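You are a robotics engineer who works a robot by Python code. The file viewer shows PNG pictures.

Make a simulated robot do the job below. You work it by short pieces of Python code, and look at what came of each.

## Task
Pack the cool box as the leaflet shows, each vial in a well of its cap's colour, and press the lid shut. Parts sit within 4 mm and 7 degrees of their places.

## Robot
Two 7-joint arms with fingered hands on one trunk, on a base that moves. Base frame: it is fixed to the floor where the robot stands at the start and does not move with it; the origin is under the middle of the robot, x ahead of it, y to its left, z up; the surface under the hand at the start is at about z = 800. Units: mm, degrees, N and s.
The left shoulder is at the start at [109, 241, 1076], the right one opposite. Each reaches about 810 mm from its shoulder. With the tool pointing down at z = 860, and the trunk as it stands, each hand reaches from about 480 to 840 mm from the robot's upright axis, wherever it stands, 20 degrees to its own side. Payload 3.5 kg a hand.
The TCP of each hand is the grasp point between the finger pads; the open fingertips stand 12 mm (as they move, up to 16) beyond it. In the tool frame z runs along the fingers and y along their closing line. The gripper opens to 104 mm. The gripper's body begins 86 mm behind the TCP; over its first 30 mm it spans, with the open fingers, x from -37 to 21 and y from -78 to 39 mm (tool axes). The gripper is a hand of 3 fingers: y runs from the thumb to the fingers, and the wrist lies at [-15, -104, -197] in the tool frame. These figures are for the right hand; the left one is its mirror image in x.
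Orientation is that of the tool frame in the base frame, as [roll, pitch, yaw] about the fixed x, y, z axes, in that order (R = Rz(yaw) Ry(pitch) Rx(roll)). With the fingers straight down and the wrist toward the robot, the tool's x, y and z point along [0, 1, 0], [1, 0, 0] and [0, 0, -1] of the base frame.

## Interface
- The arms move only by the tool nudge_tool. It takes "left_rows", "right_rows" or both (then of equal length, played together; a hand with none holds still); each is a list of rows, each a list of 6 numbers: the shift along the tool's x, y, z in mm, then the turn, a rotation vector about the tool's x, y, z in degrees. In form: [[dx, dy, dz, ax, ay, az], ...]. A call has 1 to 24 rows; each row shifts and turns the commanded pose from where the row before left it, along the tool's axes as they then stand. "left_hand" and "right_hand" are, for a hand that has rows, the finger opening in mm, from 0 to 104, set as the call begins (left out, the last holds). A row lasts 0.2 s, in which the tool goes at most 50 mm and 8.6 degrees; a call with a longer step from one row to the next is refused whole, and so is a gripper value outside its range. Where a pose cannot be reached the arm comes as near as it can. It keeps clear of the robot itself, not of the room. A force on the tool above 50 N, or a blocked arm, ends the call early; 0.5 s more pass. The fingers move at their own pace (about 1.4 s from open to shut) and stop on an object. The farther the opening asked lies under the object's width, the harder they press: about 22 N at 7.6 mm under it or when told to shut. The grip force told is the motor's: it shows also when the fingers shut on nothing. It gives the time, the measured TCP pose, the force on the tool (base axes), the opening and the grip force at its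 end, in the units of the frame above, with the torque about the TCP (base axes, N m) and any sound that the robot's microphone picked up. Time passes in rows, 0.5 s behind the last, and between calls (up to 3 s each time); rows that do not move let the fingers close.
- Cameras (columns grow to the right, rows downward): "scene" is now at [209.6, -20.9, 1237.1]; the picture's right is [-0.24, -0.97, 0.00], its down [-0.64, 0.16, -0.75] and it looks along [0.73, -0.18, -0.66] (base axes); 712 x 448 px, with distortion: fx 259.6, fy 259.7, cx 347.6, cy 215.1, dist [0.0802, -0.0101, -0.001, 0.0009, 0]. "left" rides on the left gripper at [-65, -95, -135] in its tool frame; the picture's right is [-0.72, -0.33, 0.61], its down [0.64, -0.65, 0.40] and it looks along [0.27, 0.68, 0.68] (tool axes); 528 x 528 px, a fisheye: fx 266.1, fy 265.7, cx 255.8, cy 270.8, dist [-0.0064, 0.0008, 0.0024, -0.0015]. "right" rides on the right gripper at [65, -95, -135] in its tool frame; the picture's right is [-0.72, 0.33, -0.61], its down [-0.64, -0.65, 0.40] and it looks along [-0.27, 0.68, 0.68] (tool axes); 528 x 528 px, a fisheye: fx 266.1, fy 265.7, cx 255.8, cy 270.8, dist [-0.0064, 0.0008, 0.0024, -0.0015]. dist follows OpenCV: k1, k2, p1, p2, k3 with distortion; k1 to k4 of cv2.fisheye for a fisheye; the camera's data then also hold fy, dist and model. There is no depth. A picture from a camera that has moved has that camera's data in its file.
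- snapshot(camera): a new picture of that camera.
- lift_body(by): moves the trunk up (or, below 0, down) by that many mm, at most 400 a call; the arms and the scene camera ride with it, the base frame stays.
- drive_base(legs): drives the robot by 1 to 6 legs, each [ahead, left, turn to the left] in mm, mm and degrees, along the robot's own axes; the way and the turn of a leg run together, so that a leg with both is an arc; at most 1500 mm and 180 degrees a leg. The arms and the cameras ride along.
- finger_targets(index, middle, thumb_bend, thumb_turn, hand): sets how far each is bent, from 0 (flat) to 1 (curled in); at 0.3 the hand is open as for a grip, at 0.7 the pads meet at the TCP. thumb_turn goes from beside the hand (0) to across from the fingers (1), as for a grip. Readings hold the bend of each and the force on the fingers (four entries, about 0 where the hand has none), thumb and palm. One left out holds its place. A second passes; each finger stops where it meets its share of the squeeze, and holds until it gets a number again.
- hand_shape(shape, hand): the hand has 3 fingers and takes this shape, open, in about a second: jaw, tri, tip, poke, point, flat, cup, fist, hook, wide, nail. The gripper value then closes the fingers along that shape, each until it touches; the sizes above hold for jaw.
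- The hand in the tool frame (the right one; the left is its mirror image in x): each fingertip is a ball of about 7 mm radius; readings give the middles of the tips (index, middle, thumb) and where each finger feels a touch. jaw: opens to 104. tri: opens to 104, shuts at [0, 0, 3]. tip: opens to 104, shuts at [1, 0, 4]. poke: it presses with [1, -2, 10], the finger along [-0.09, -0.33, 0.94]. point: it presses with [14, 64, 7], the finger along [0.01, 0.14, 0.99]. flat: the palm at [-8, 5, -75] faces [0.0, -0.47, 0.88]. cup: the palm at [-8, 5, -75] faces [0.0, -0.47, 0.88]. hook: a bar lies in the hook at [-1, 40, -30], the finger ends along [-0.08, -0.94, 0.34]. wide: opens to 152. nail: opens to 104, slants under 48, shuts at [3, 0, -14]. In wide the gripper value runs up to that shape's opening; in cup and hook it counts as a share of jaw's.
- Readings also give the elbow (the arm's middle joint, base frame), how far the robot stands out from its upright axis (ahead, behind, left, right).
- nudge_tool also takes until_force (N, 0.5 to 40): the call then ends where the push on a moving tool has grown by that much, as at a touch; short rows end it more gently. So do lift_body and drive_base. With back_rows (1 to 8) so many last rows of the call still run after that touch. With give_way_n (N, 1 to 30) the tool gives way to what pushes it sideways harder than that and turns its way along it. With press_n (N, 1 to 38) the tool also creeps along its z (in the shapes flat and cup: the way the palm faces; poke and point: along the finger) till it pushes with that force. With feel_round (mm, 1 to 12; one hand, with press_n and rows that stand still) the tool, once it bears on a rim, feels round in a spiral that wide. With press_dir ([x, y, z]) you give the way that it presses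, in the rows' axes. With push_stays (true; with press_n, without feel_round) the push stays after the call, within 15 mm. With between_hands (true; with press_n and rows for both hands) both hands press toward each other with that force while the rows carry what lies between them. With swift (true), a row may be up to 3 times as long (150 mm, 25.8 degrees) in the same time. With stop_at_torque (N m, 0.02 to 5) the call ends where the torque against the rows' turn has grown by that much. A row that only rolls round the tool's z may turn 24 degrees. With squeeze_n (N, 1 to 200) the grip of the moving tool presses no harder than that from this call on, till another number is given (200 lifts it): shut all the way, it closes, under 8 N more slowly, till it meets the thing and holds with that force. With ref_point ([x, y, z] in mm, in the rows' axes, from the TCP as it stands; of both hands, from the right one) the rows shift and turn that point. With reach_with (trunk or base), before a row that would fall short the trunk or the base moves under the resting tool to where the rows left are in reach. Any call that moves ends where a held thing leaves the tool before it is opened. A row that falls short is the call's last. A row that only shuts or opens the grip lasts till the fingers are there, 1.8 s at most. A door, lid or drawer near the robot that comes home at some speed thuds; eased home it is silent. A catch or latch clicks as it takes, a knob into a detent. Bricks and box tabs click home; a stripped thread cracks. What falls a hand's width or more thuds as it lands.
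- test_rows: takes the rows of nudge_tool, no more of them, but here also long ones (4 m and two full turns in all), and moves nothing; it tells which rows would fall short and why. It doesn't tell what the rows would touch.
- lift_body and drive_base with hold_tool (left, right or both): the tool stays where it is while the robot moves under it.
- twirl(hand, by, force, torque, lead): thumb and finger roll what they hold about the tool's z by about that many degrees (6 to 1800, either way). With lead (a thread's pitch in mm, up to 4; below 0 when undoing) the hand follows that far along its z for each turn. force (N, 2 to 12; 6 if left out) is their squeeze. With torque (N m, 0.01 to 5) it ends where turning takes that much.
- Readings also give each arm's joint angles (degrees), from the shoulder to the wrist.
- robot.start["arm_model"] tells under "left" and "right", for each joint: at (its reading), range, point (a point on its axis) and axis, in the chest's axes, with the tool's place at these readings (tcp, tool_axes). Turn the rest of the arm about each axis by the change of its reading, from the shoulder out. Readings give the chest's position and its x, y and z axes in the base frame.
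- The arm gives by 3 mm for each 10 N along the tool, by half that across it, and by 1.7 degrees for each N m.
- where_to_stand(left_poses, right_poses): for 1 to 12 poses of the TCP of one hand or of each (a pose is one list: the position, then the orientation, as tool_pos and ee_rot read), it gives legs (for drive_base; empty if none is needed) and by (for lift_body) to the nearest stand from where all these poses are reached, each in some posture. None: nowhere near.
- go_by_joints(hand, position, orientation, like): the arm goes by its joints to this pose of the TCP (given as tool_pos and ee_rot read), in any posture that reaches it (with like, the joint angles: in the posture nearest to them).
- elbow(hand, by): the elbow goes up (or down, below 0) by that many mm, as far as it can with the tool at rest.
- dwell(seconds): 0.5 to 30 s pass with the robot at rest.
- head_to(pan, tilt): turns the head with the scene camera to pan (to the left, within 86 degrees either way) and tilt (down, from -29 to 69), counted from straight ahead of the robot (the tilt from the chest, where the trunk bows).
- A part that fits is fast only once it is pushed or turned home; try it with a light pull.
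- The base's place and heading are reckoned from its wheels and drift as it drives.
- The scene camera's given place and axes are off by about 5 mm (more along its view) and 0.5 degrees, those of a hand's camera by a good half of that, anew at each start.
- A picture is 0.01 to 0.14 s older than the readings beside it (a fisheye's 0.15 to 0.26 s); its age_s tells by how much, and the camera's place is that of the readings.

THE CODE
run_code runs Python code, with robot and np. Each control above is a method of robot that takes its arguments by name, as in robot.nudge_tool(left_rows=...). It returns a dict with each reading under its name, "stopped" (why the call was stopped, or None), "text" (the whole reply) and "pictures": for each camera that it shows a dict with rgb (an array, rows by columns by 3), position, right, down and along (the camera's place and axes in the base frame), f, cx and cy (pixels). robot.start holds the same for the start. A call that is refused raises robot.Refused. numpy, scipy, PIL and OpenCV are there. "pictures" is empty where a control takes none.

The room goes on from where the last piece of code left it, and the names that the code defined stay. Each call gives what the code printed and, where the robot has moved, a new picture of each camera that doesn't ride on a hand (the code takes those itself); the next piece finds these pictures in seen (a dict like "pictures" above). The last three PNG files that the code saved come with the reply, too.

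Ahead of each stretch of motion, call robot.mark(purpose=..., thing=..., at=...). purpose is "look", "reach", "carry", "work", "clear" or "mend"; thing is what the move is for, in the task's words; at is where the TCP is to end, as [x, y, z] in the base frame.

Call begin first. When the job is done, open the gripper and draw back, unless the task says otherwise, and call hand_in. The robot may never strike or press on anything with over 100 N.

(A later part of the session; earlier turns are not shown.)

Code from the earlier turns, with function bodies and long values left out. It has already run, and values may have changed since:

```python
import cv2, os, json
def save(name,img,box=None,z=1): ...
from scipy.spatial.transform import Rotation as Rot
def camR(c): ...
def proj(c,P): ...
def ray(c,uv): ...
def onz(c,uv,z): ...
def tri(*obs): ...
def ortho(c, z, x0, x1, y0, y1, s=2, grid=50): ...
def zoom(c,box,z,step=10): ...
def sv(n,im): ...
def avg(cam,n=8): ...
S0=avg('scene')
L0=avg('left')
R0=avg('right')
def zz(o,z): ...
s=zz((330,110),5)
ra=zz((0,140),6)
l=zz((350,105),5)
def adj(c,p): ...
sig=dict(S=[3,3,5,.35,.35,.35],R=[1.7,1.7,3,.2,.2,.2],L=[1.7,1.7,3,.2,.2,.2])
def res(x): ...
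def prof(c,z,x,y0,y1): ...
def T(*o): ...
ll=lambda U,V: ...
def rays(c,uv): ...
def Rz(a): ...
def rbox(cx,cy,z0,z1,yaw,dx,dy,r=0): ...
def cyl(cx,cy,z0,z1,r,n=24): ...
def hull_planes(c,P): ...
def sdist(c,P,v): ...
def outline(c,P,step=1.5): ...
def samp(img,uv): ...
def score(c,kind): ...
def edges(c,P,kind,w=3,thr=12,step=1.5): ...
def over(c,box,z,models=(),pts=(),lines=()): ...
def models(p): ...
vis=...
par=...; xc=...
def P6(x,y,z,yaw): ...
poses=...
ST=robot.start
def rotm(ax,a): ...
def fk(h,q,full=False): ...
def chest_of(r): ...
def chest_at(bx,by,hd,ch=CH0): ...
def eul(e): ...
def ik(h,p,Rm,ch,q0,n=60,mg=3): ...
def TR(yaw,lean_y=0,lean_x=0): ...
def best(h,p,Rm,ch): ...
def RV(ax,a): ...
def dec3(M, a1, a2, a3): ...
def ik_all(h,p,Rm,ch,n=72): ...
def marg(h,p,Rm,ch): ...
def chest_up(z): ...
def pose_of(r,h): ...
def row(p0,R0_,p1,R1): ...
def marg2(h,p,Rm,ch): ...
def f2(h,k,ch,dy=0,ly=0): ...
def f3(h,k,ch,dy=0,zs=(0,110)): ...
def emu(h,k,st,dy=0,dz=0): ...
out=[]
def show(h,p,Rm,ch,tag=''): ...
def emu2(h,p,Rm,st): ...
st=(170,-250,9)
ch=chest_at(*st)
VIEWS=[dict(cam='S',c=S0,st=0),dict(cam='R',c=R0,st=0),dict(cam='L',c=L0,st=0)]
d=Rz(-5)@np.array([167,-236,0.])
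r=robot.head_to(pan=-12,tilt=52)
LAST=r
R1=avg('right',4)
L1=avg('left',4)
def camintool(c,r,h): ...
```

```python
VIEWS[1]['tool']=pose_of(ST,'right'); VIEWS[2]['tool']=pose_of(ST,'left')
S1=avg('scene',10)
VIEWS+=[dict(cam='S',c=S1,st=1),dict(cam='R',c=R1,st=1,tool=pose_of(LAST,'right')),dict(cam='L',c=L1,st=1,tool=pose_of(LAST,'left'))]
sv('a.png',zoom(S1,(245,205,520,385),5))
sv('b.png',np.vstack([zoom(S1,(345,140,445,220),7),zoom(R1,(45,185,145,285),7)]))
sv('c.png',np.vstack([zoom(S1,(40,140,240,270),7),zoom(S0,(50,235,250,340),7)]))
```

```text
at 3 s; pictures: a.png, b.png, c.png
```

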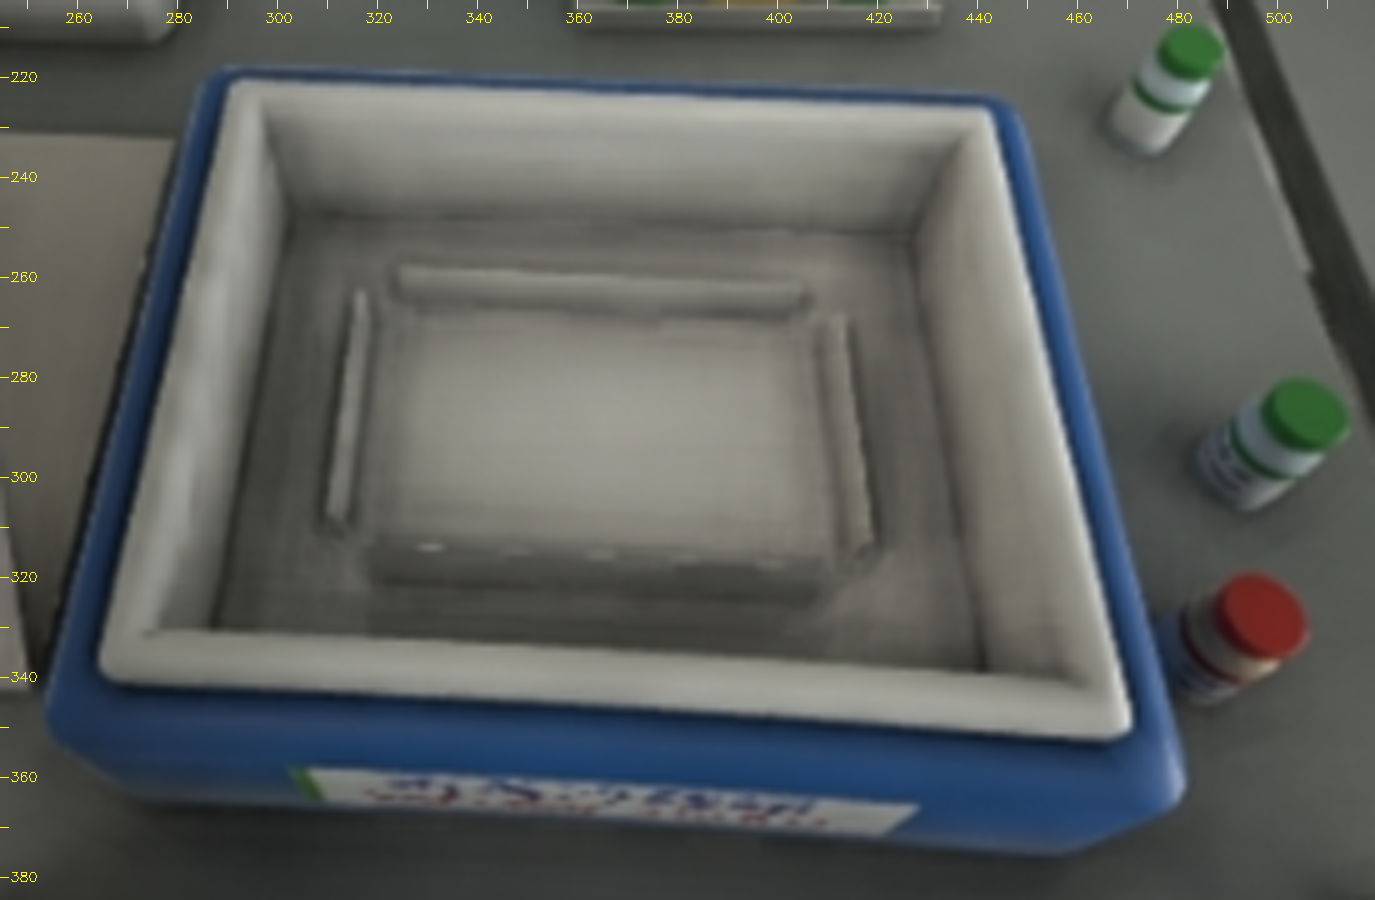

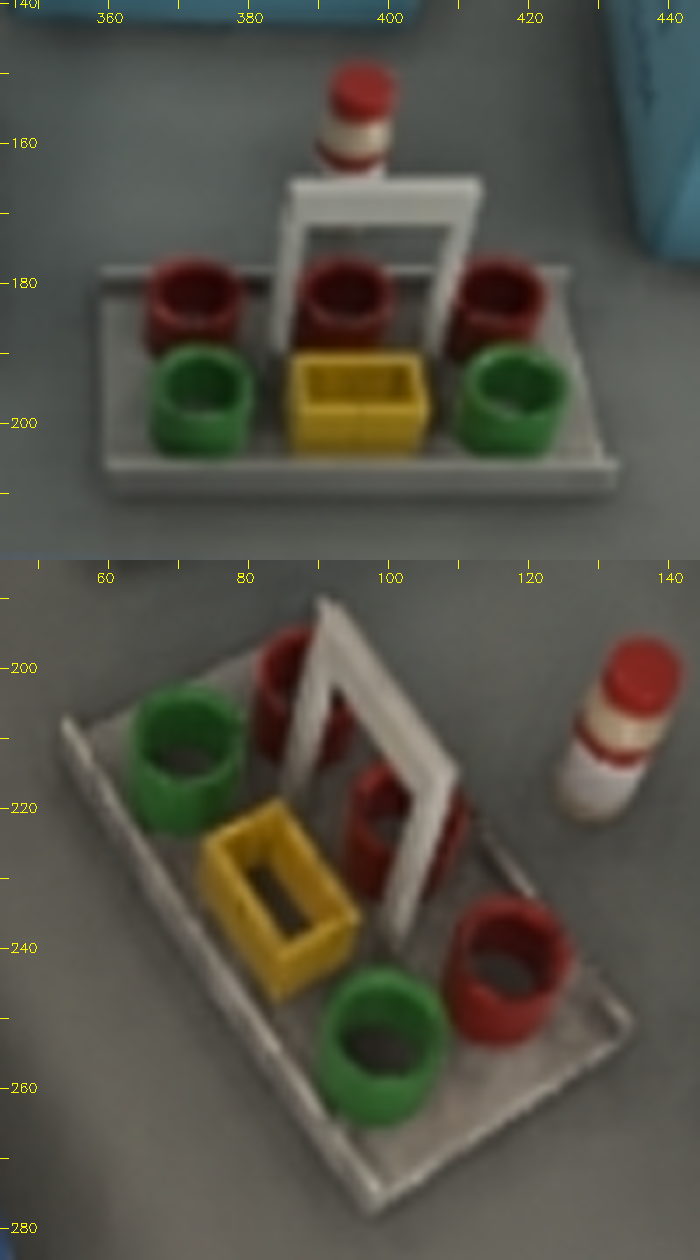

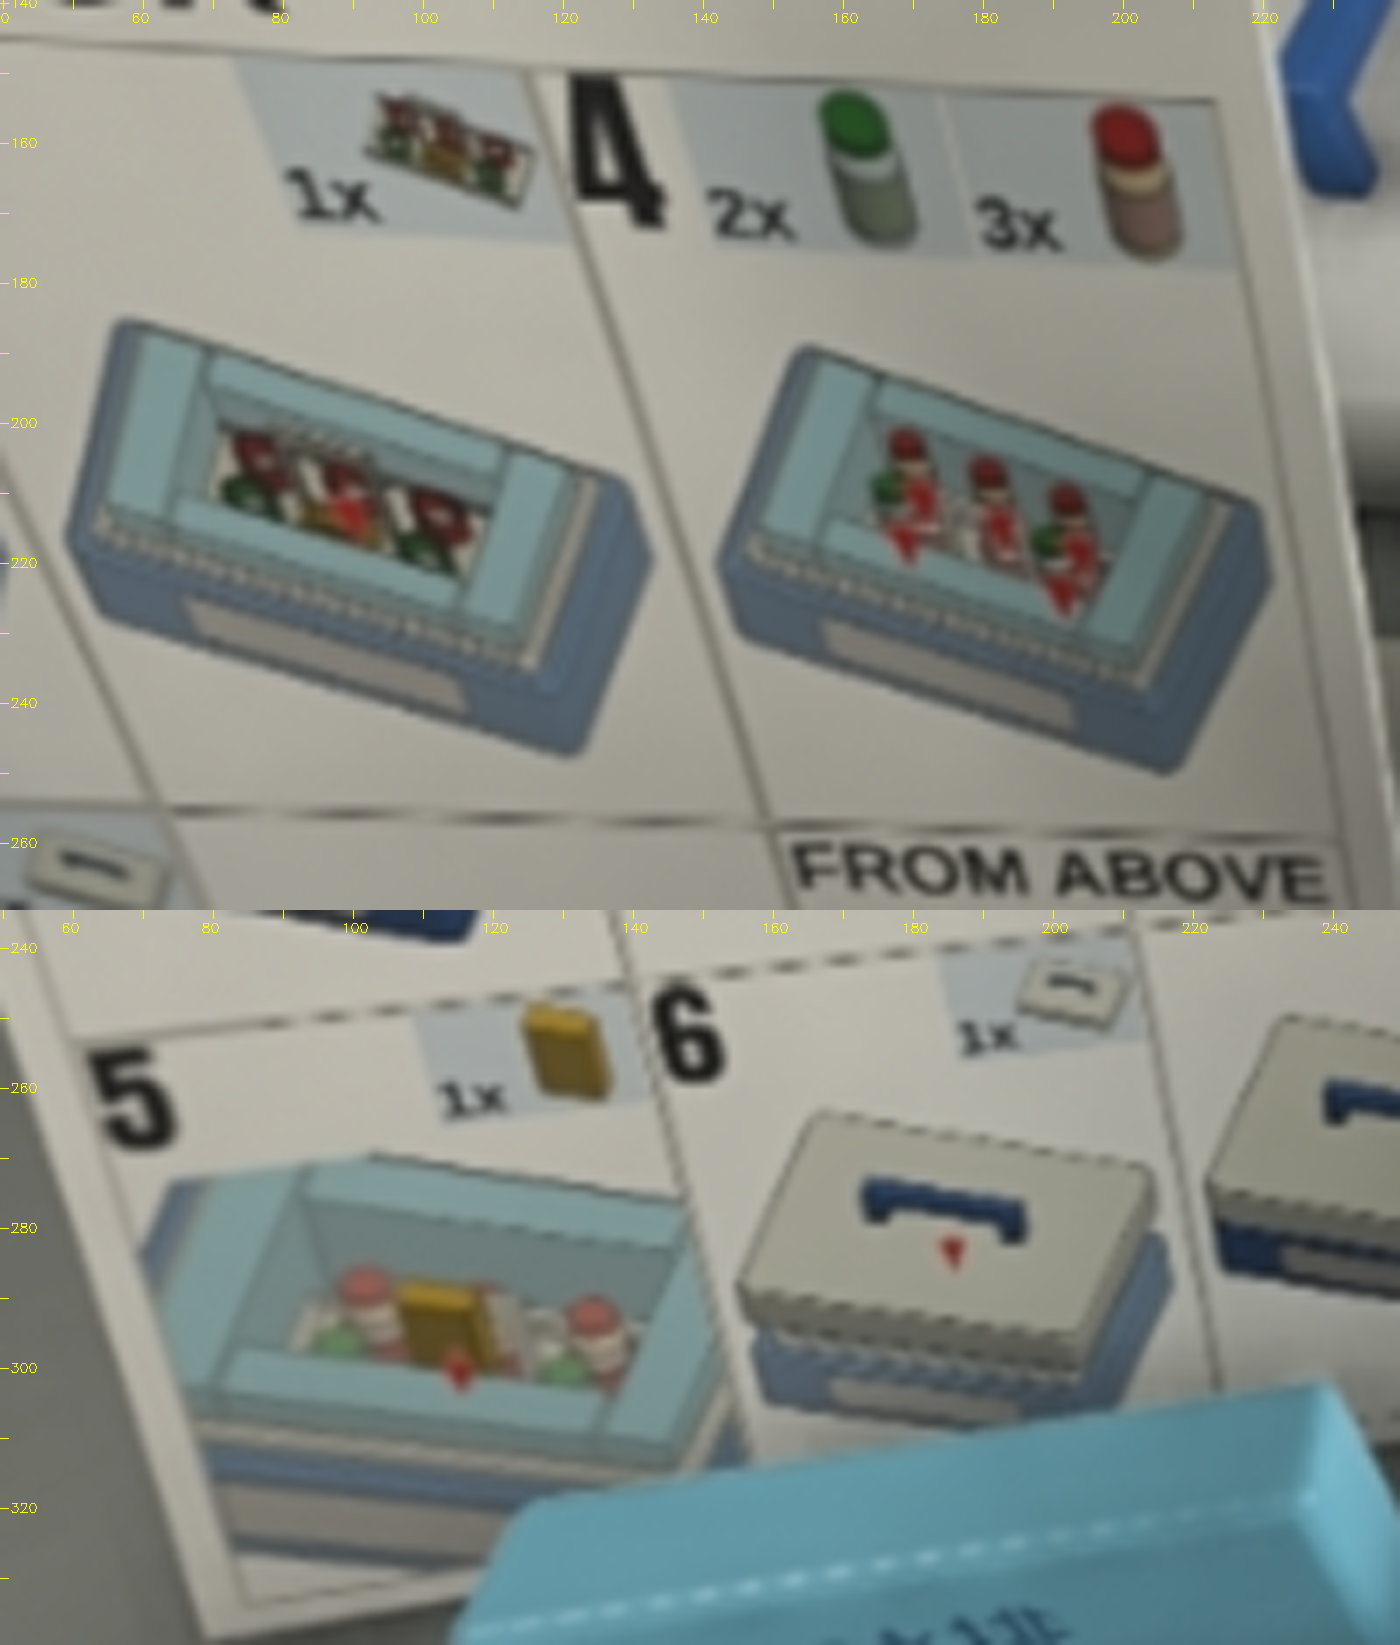

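```python
PV={}; PRI={}
def setp(k,v,sg=None,mean=None):
    PV[k]=float(v)
    if sg is not None: PRI[k]=(float(v if mean is None else mean),sg)
for k,v in par.items(): setp(k,v,30)
setp('pr',3.5,1); setp('br',10,2); setp('gL',31,10); setp('gT',14,5); setp('gH',60,10)
for k,v in dict(wX=174,wY=240,wH=88,wr=3,kx=737,ky=-332,kw=-3,kdx=19,kdy=45,kR=15.5,kH=26,kyX=21,kyY=39,khH=88,khY=50,khX=7,khZ=13,
    lx=836,ly=-2,lw=-4,lX=266,lY=200,lH=56,lr=6,lhH=96,lhX=120,lhY=14,lhZ=14).items(): setp(k,v,10)
setp('wr',3,1); setp('lr',6,2)
for c in 'SRL':
    for j in range(6): setp(f'{c}{j}',xc[6*'SRL'.index(c)+j]*.5,sig[c][j],0)
    setp('bias'+c,0,.15)
def addstand(k,x=0,y=0,w=0,fixed=False):
    for n,v,sg in (('x',x,10),('y',y,10),('w',w,1.5)): setp(f'st{k}{n}',v,1e-3 if fixed else sg)
addstand(0); addstand(1,fixed=True)
PIV=np.array([520,-250,0.])
def st2w(p,k):  # stand's frame -> world: (R,t)
    Rm=Rz(p[f'st{k}w']); return Rm,PIV+[p[f'st{k}x'],p[f'st{k}y'],0]-Rm@PIV
MOUNT={}
def upd_mount():
    for cam in 'RL':
        vs=[v for v in VIEWS if v['cam']==cam]
        MOUNT[cam]=(np.mean([v['tool'][1].T@(np.array(v['c']['position'])-v['tool'][0]) for v in vs],0),Rot.from_matrix([Rot.from_matrix(camR(v['c'])@v['tool'][1]).as_matrix() for v in vs]).mean().as_matrix())
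    for v in VIEWS:
        c=dict(v['c']); Rm=Rot.from_matrix(camR(c)).as_matrix(); pos=np.array(c['position'],float)
        if v['cam']!='S':
            m=MOUNT[v['cam']]; pos=(pos+v['tool'][0]+v['tool'][1]@m[0])/2; Rm=Rot.from_matrix([Rm,m[1]@v['tool'][1].T]).mean().as_matrix()
        c['position']=pos; c['right'],c['down'],c['along']=Rm; v['c0']=c
def vparams(i):
    v=VIEWS[i]; return [f"{v['cam']}{j}" for j in range(6)]+[f'n{i}_{j}' for j in range(6)]+[f"st{v['st']}{n}" for n in 'xyw']+['bias'+v['cam']]
def vcam(i,p=None):
    p=p or PV; v=VIEWS[i]; c=adj(v['c0'],np.array([p[f"{v['cam']}{j}"]+p[f'n{i}_{j}'] for j in range(6)]))
    Rm,t=st2w(p,v['st']); c['position']=Rm@c['position']+t; c['right'],c['down'],c['along']=camR(c)@Rm.T; return c
def regview(i):
    for j in range(6): setp(f'n{i}_{j}',0,(.55 if j<3 else .07)*(1.4 if VIEWS[i]['cam']=='S' else 1))
def loc(p,n,x,y): return np.array([p[n+'x'],p[n+'y']])+Rz(p[n+'w'])[:2,:2]@[x,y]
class Rec(dict):
    def __init__(s,d): super().__init__(d); s.used=set()
    def __getitem__(s,k): s.used.add(k); return super().__getitem__(k)
MOD={}
def pack(n,zk='zt'): return (lambda p:rbox(p[n+'x'],p[n+'y'],p[zk],p[zk]+p['pH'],p[n+'w'],p['pL'],p['pT'],p['pr']),'cyan')
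for n in 'ABCD': MOD[n]=pack(n)
MOD['g']=(lambda p:rbox(p['gx'],p['gy'],p['zt'],p['zt']+p['gH'],p['gw'],p['gL'],p['gT'],1.5),'yellow')
def cap(n,k): return (lambda p:cyl(p[n+'x'],p[n+'y'],p['zt']+p['vH']-p['ch'],p['zt']+p['vH'],p['cr']),k)
for i,k in zip('12345',['red','green','green','red','red']): MOD['v'+i]=cap('v'+i,k)
MOD['b']=(lambda p:rbox(p['bx'],p['by'],p['zt'],p['zt']+p['bH'],p['bw'],p['bX'],p['bY'],p['br']),'blue')
def rimm(p):
    P=rbox(p['bx'],p['by'],p['zt']+p['wH']-30,p['zt']+p['wH'],p['bw'],p['wX'],p['wY'],p['wr']); P[:,2]=np.maximum(P[:,2],p['zt']+p['bH2']); return P
setp('bH2',80,10); MOD['w']=(rimm,'white')
def addrack(n,zk):
    def well(i,j,k): return (lambda p:cyl(*loc(p,n,i*p['kdx'],j*p['kdy']),p[zk]+4,p[zk]+p['kH'],p['kR']),k)
    MOD[n+'GL']=well(-1,1,'green');MOD[n+'GR']=well(-1,-1,'green');MOD[n+'RL']=well(1,1,'red');MOD[n+'RR']=well(1,-1,'red');MOD[n+'RM']=well(1,0,'red')
    MOD[n+'Y']=(lambda p:rbox(*loc(p,n,-p['kdx'],0),p[zk]+4,p[zk]+p['kH'],p[n+'w'],p['kyX'],p['kyY']),'yellow')
    MOD[n+'H']=(lambda p:rbox(p[n+'x'],p[n+'y'],p[zk]+p['khH']-p['khZ'],p[zk]+p['khH'],p[n+'w'],p['khX'],p['khY']),'lum')
addrack('k','zt')
MOD['l']=(lambda p:rbox(p['lx'],p['ly'],p['zt'],p['zt']+p['lH'],p['lw'],p['lX'],p['lY'],p['lr']),'lum')
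MOD['lh']=(lambda p:rbox(p['lx'],p['ly'],p['zt']+p['lhH']-p['lhZ'],p['zt']+p['lhH'],p['lw'],p['lhX'],p['lhY'],2),'blue')
RK=['kGL','kGR','kRL','kRR','kY','kH']
VIEWS[0]['vis']=vis['S']+['w']+RK; VIEWS[1]['vis']=vis['R']+['w','l','lh']+RK; VIEWS[2]['vis']=vis['L']+['w','l','lh']+RK
VIEWS[3]['vis']=vis['S']+['w','l','lh']+RK; VIEWS[4]['vis']=['A','B','C','v1','v2','v3','b','w','l','lh']+RK; VIEWS[5]['vis']=['A','B','C','D','v1','b','w','l','lh']+RK
for i in range(6): regview(i)
BL={}; PTS=[]
def find_edges(i,w):
    c=vcam(i)
    for k in [k for k in BL if k[0]==i]: del BL[k]
    for n in VIEWS[i]['vis']:
        P=MOD[n][0](PV)
        if ((P-c['position'])@c['along']).min()<10: continue
        e=edges(c,P,MOD[n][1],w if n[0] not in 'vk' else min(w,2.5),thr=8)
        if len(e) and c['model']!='radial': e=e[np.hypot(e[:,0]-c['cx'],e[:,1]-c['cy'])<280]
        if len(e)>=6: BL[(i,n)]=(e,rays(c,e))
def solve(free=None,iters=5,views=None,verbose=False):
    ks=[k for k in PV if free is None or free(k)]; ix={k:j for j,k in enumerate(ks)}
    for it in range(iters):
        H=np.zeros((len(ks),)*2); g=np.zeros(len(ks)); allr=[]
        for k in ks:
            if k in PRI: H[ix[k],ix[k]]+=PRI[k][1]**-2; g[ix[k]]+=(PV[k]-PRI[k][0])*PRI[k][1]**-2
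        cache={}
        def cams(i):
            if i not in cache:
                cache[i]=(vcam(i),{k:vcam(i,{**PV,k:PV[k]+.02}) for k in vparams(i) if k in ix and k[0]!='n' and k[:4]!='bias' or (k in ix and k[0]=='n')})
            return cache[i]
        items=[(i,MOD[n][0],v,None) for (i,n),(e,v) in BL.items()]+[(i,fn,None,(uv,sg)) for i,fn,uv,sg in PTS]
        for i,fn,v,pt in items:
            if views is not None and i not in views: continue
            c,cp=cams(i); rec=Rec(PV); P=fn(rec); bk='bias'+VIEWS[i]['cam']
            f=(lambda c,P:sdist(c,P,v)-PV[bk]) if pt is None else (lambda c,P:proj(c,P)-pt[0])
            r0=f(c,P); cols={}
            for k,c2 in cp.items(): cols[k]=(f(c2,P)-r0)/.02
            for k in rec.used:
                if k in ix: cols[k]=cols.get(k,0)+(f(c,fn({**PV,k:PV[k]+.02}))-r0)/.02
            if pt is None:
                if bk in ix: cols[bk]=-np.ones(len(r0))
                W=1/(.25**2*max(1,len(r0)/12))/(1+(r0/.4)**2); allr.append(r0)
            else: W=1/pt[1]**2/(1+(r0/(2*pt[1]))**2)
            if not cols: continue
            J=np.array(list(cols.values())).T; jj=[ix[k] for k in cols]
            H[np.ix_(jj,jj)]+=J.T@(W[:,None]*J); g[jj]+=J.T@(W*r0)
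        dx=-np.linalg.solve(H+1e-6*np.eye(len(ks)),g)
        for k in ks: PV[k]+=dx[ix[k]]
    global SD; SD=dict(zip(ks,np.sqrt(np.diag(np.linalg.inv(H+1e-6*np.eye(len(ks)))))))
    return np.median(np.abs(np.concatenate(allr)))
def pp(*ks): print(' '.join('%s=%.1f(%.1f)'%(k,PV[k],SD.get(k,0)) if abs(PV[k])>6 else '%s=%.2f(%.2f)'%(k,PV[k],SD.get(k,0)) for k in ks))
def ov(i,box,z,lines=(),names=None): return over(vcam(i),np.array(box),z,[MOD[n][0](PV) for n in (names or VIEWS[i]['vis']) if ((MOD[n][0](PV)-vcam(i)['position'])@vcam(i)['along']).min()>10],lines=lines)
upd_mount()
import time; t=time.time()
for i in range(6): find_edges(i,5)
solve(lambda k:k[:2]=='st' or k[0] in 'nSRL',3)
for w in (4,2.5,1.5):
    for i in range(6): find_edges(i,w)
    print(solve(iters=4),time.time()-t)
pp(*[k for k in PV if k[0]!='n'])
sv('a.png',ov(3,(190,95,590,430),3.5)); sv('b.png',ov(4,(0,60,250,400),4)); sv('c.png',ov(5,(260,160,528,500),4))
```

```text
0.13373031609860553 8.807735919952393
0.13577066909641966 14.065831661224365
0.1347876486818414 19.46903085708618
zt=807.0(1.9) pL=147.3(0.6) pT=29.6(0.3) pH=82.0(0.4) pr=3.93(0.32) Ax=813.4(1.4) Ay=-202.3(1.0) Aw=-4.26(0.11) Bx=930.9(1.7) By=-311.1(1.0) Bw=85.4(0.2) Cx=859.7(1.5) Cy=-461.6(1.1) Cw=-7.1(0.1) Dx=435.2(1.1) Dy=151.9(1.8) Dw=84.9(0.1) gx=391.7(1.1) gy=-77.7(1.2) gw=-0.63(0.73) gL=28.5(0.3) gT=14.3(0.3) gH=61.1(0.7) vH=52.1(0.3) cr=9.5(0.1) ch=6.8(0.3) v1x=817.0(1.4) v1y=-344.1(1.0) v2x=641.3(1.0) v2y=-469.2(1.1) v3x=509.8(0.9) v3y=-454.1(1.1) v4x=456.4(0.9) v4y=-420.2(1.1) v5x=387.3(1.0) v5y=-447.8(1.1) bx=519.2(0.9) by=-252.1(1.0) bw=-4.73(0.07) bX=200.6(0.8) bY=266.6(1.0) bH=80.1(0.5) br=9.5(0.6) wX=173.0(0.7) wY=239.2(0.9) wH=86.0(0.6) wr=3.18(0.63) kx=737.4(1.2) ky=-333.4(1.0) kw=-2.14(0.09) kdx=18.7(0.1) kdy=45.6(0.2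) kR=14.7(0.1) kH=24.9(0.3) kyX=21.5(0.3) kyY=36.3(0.3) khH=82.6(0.4) khY=50.8(0.5) khX=5.10(0.35) khZ=12.6(0.5) lx=834.8(1.5) ly=-4.19(1.42) lw=-4.55(0.11) lX=266.0(1.2) lY=201.2(0.9) lH=50.3(0.7) lr=6.8(0.7) lhH=90.2(0.5) lhX=115.6(0.8) lhY=16.3(0.4) lhZ=13.3(0.5) S0=2.90(1.11) S1=-1.12(1.04) S2=-3.04(1.30) S3=0.57(0.07) S4=0.14(0.08) S5=0.17(0.08) biasS=-0.02(0.05) R0=2.43(0.93) R1=0.03(1.06) R2=5.39(1.21) R3=0.05(0.06) R4=0.19(0.06) R5=-0.07(0.07) biasR=-0.02(0.06) L0=0.96(1.13) L1=3.04(0.87) L2=1.65(1.24) L3=0.27(0.06) L4=0.04(0.07) L5=0.12(0.07) biasL=-0.02(0.05) st0x=0.71(0.79) st0y=-2.75(0.73) st0w=-0.08(0.05) st1x=0.00(0.00) st1y=-0.00(0.00) st1w=0.00(0.00) bH2=77.3(0.5)
at 3 s; pictures: a.png, b.png, c.png
```

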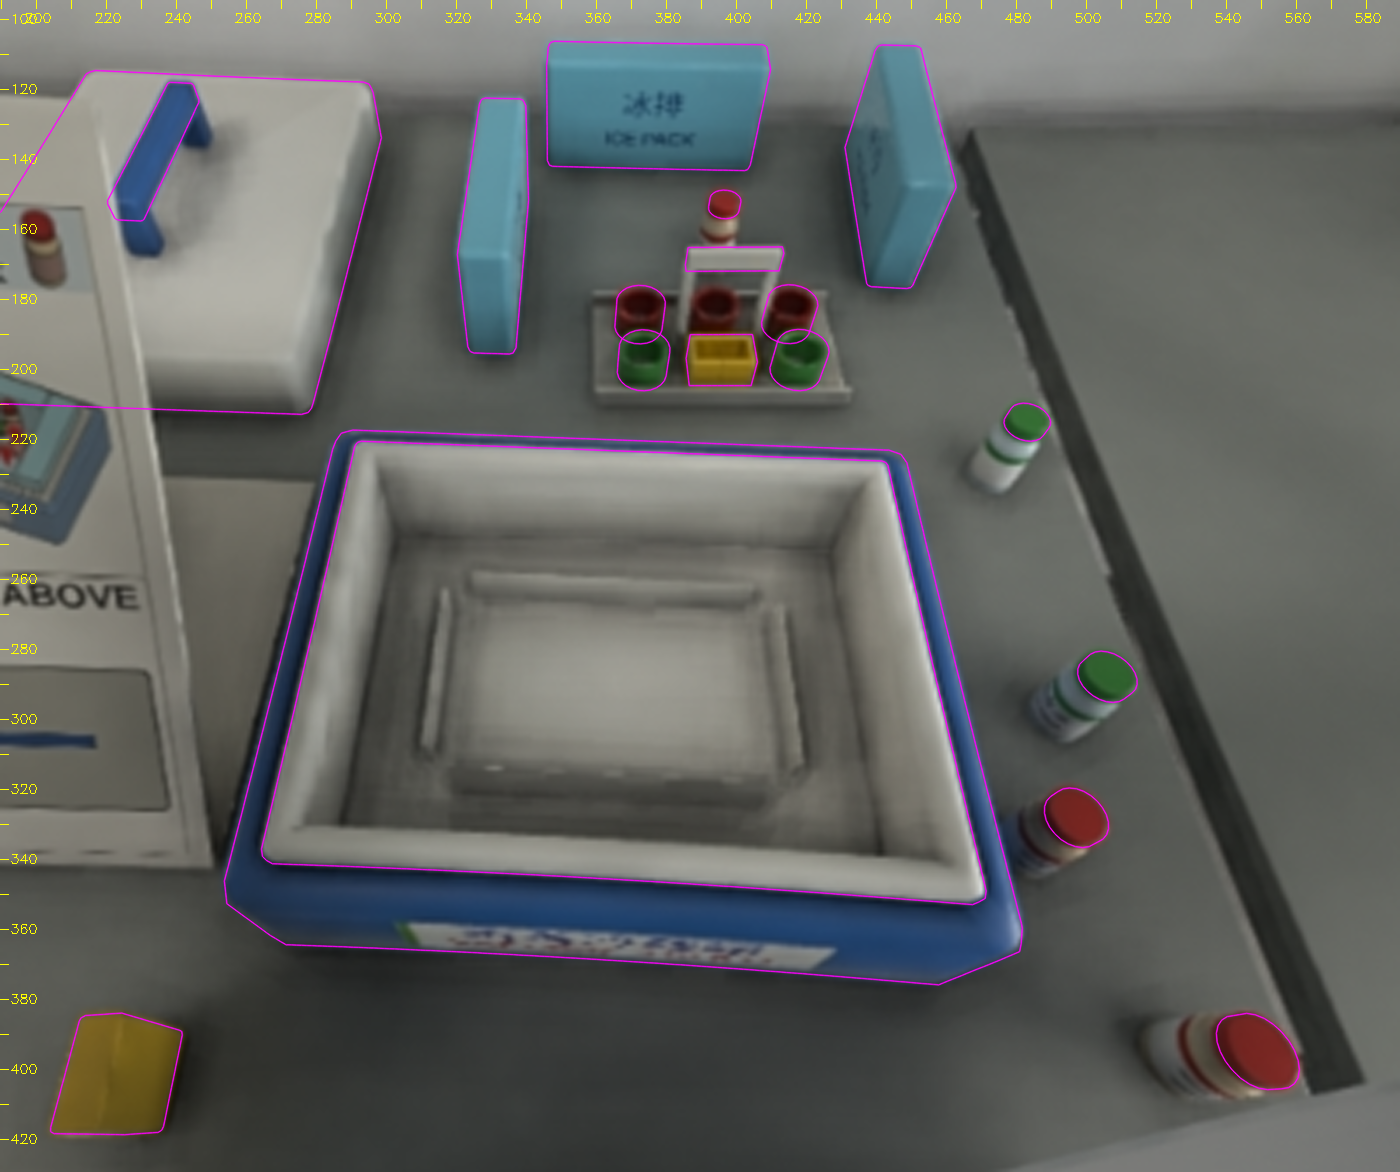

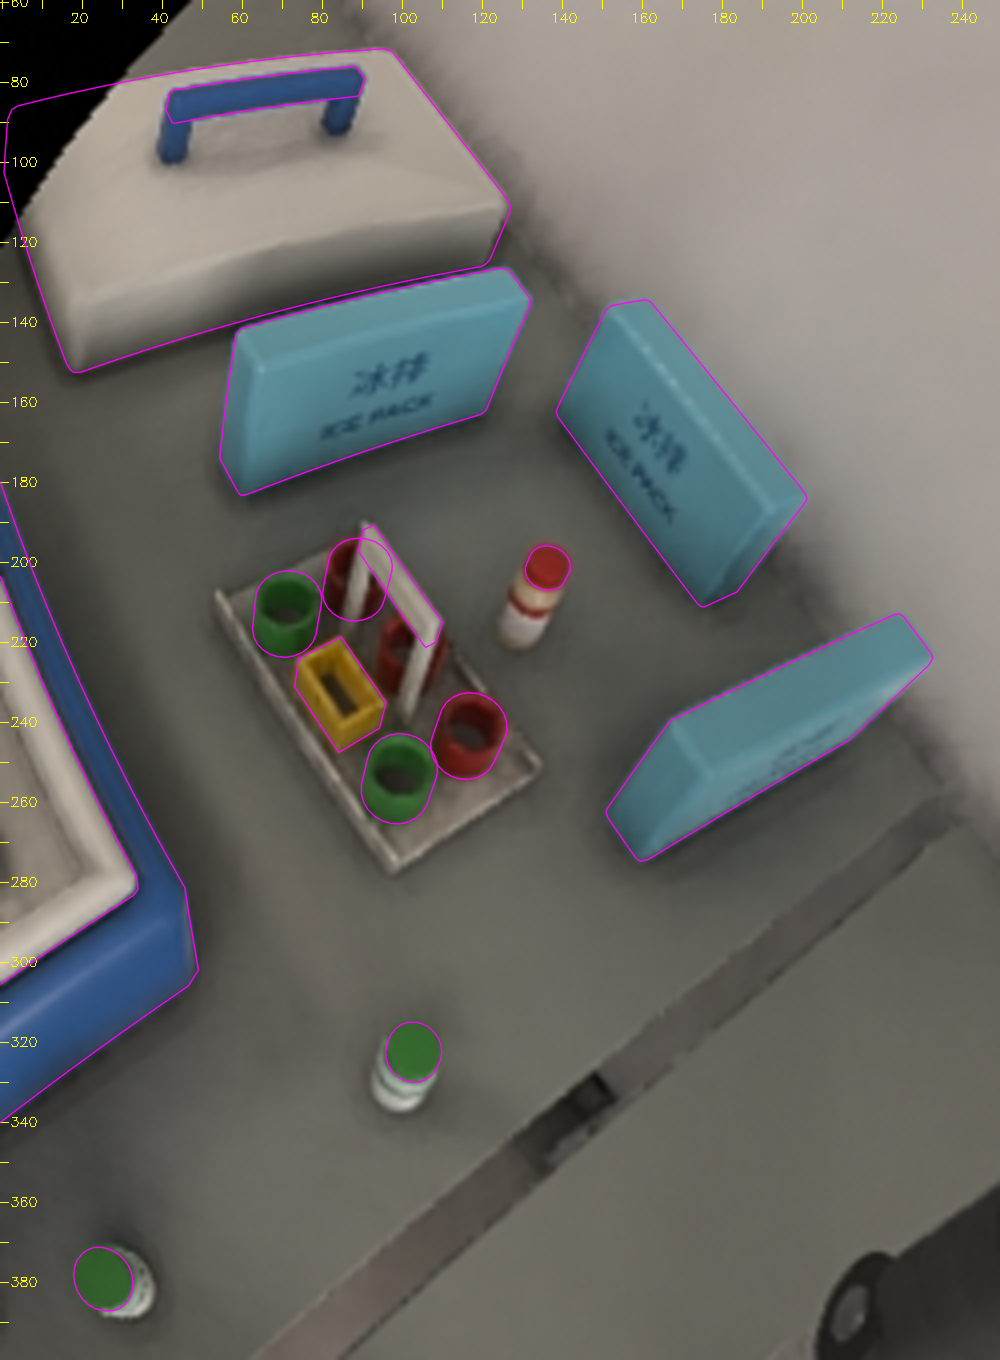

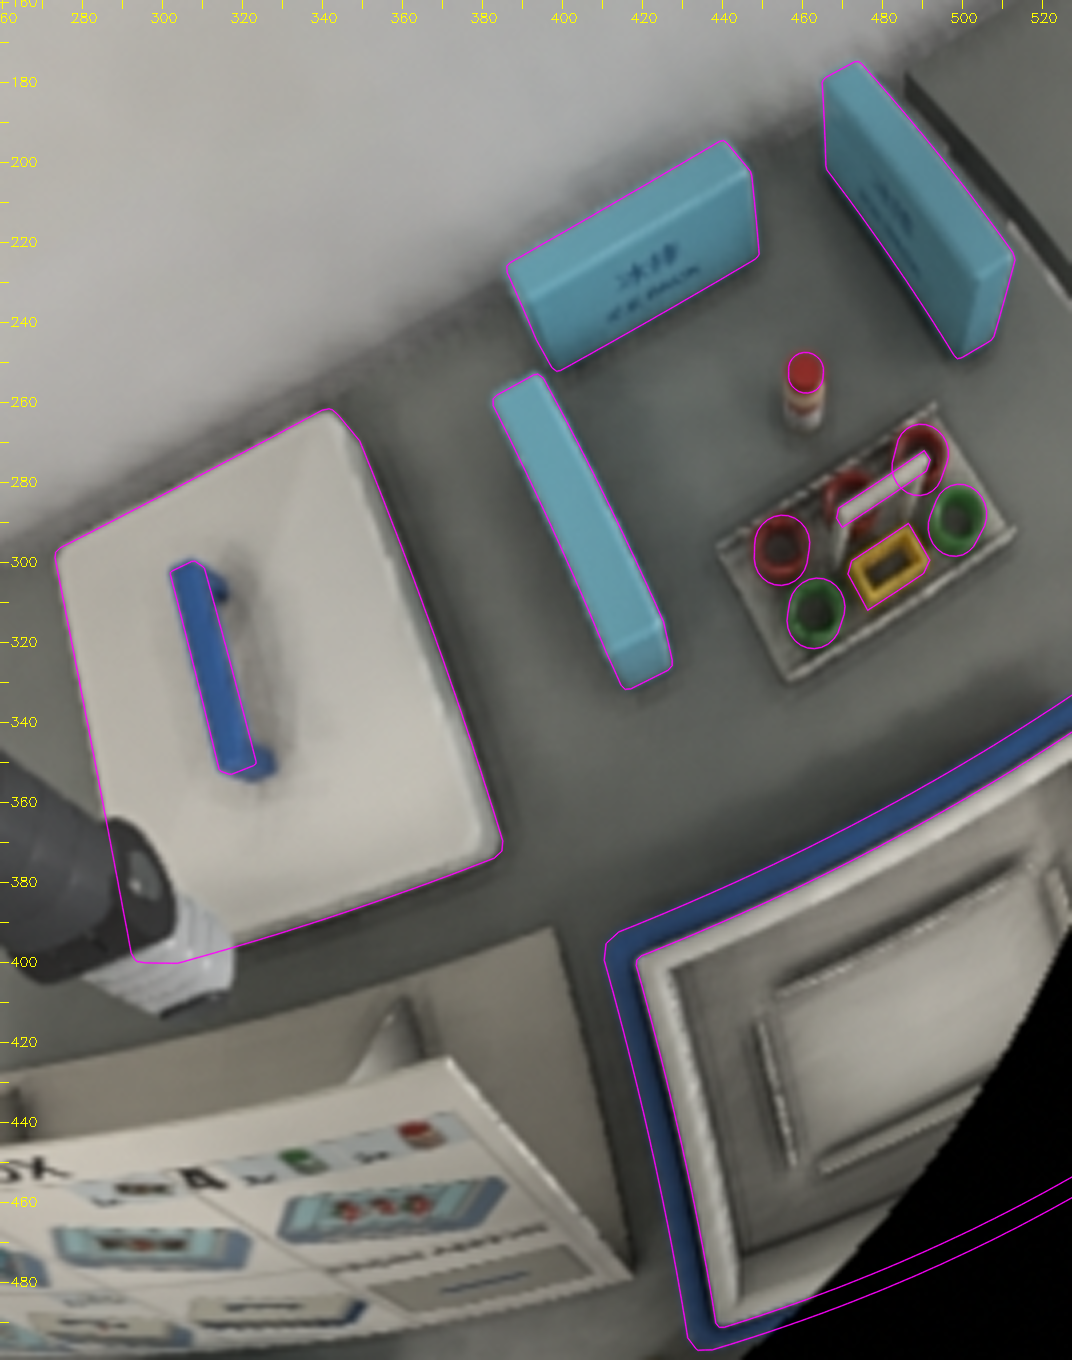

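```python
def toB(P,n='b'): P=np.asarray(P,float); return Rz(-PV[n+'w'])@(P-[PV[n+'x'],PV[n+'y'],0])
def frB(P,n='b'): return np.asarray(P,float)@Rz(PV[n+'w']).T+[PV[n+'x'],PV[n+'y'],0]
V=[vcam(i) for i in range(6)]; s1_=zz((245,205),5); l1_=zz((260,160),4)
def TB(*o):
    P,e=tri(*o); return toB(P),np.round(e,1)
print('floorFR',TB((V[0],s(610,540)),(V[2],l(812,615)),(V[3],s1_(914,237))))
print('floorFL',TB((V[1],ra(598,325)),(V[3],s1_(292,213))))
print('farrib L',TB((V[0],s(262,598)),(V[2],l(598,893)),(V[1],ra(618,422)),(V[3],s1_(398,265))))
print('farrib R',TB((V[0],s(555,565)),(V[2],l(808,705)),(V[3],s1_(806,286))))
print('leftrib F',TB((V[2],l(592,925)),(V[1],ra(571,407)),(V[3],s1_(359,290))))
print('leftrib N',TB((V[1],ra(372,547)),(V[3],s1_(329,518))))
print('rightrib F',TB((V[0],s(592,580)),(V[2],l(842,692)),(V[3],s1_(843,315))))
print('rightrib N',TB((V[0],s(678,698)),(V[1],ra(765,985)),(V[3],s1_(873,547))))
for z in (824,827,830,833):
    print(z,[toB(onz(V[3],s1_(*u),z))[:2] for u in ((292,213),(914,237),(212,628),(985,668))],[toB(onz(V[1],ra(*u),z))[:2] for u in ((598,325),(255,550),(1085,825))])
def orthoB(c,z,X,Y,s=4,n='b',grid=10):
    xs=X-(np.arange(int(2*X*s))+.5)/s; ys=Y-(np.arange(int(2*Y*s))+.5)/s
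    A,B=np.meshgrid(xs,ys,indexing='ij'); uv=proj(c,frB(np.stack([A,B,np.full_like(A,z)],-1),n)).astype(np.float32)
    im=cv2.remap(c['rgb'],uv[...,0],uv[...,1],cv2.INTER_CUBIC)
    for x in range(-int(X//grid)*grid,int(X),grid):
        r=int((X-x)*s); cv2.line(im,(0,r),(7,r),(255,255,0),1); cv2.line(im,(int(Y*s)-3,r),(int(Y*s)+3,r),(255,0,0),1)
        if x%(2*grid)==0: cv2.putText(im,str(x),(9,r+4),0,.4,(255,255,0),1)
    for y in range(-int(Y//grid)*grid,int(Y),grid):
        r=int((Y-y)*s); cv2.line(im,(r,0),(r,7),(255,255,0),1); cv2.line(im,(r,int(X*s)-3),(r,int(X*s)+3),(255,0,0),1)
        if y%(2*grid)==0: cv2.putText(im,str(y),(r-10,20),0,.4,(255,255,0),1)
    return im
def con(im,g=1.8,m=110): return np.clip((im.astype(float)-m)*g+128,0,255).astype(np.uint8)
sv('a.png',np.vstack([np.hstack([con(orthoB(V[i],829,95,125,3)) for i in ii]) for ii in ((3,1),(2,5))]))
sv('b.png',np.vstack([np.hstack([con(orthoB(V[i],848,95,125,3)) for i in ii]) for ii in ((3,1),(2,5))]))
```

```text
floorFR (array([  74.4, -106.9,  829.8]), array([0.4, 0.9, 0.9]))
floorFL (array([ 77.5, 108.2, 823.4]), array([0.1, 0.1]))
farrib L (array([ 44.8,  66. , 848.2]), array([0.4, 0.7, 0.3, 0.6]))
farrib R (array([ 43.4, -63. , 848.8]), array([0.7, 1.6, 1.8]))
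leftrib F (array([ 35.5,  77. , 849.2]), array([0.2, 0.2, 0.2]))
leftrib N (array([-35.5,  76.2, 849.6]), array([0.2, 0.2]))
rightrib F (array([ 35.3, -76.5, 847.7]), array([0.5, 0.3, 0.2]))
rightrib N (array([-38. , -74.4, 854.6]), array([0.8, 1.1, 0.6]))
824 [array([ 77.3, 108.1]), array([  78.3, -110.3]), array([-59.4, 109.5]), array([ -58.6, -109.4])] [array([ 76.9, 107.9]), array([-51.8, 108.8]), array([  76.9, -107.1])]
827 [array([ 75.6, 107.4]), array([  76.5, -109.4]), array([-60.1, 108.8]), array([ -59.3, -108.5])] [array([ 74.9, 106.4]), array([-52.8, 107.2]), array([  74.9, -107. ])]
830 [array([ 73.9, 106.7]), array([  74.8, -108.4]), array([-60.8, 108.1]), array([ -60. , -107.5])] [array([ 72.9, 104.8]), array([-53.8, 105.6]), array([  73. , -106.9])]
833 [array([ 72.1, 106. ]), array([  73. , -107.5]), array([-61.6, 107.4]), array([ -60.7, -106.6])] [array([ 70.9, 103.2]), array([-54.8, 104.1]), array([  71. , -106.8])]
at 3 s; pictures: a.png, b.png
```

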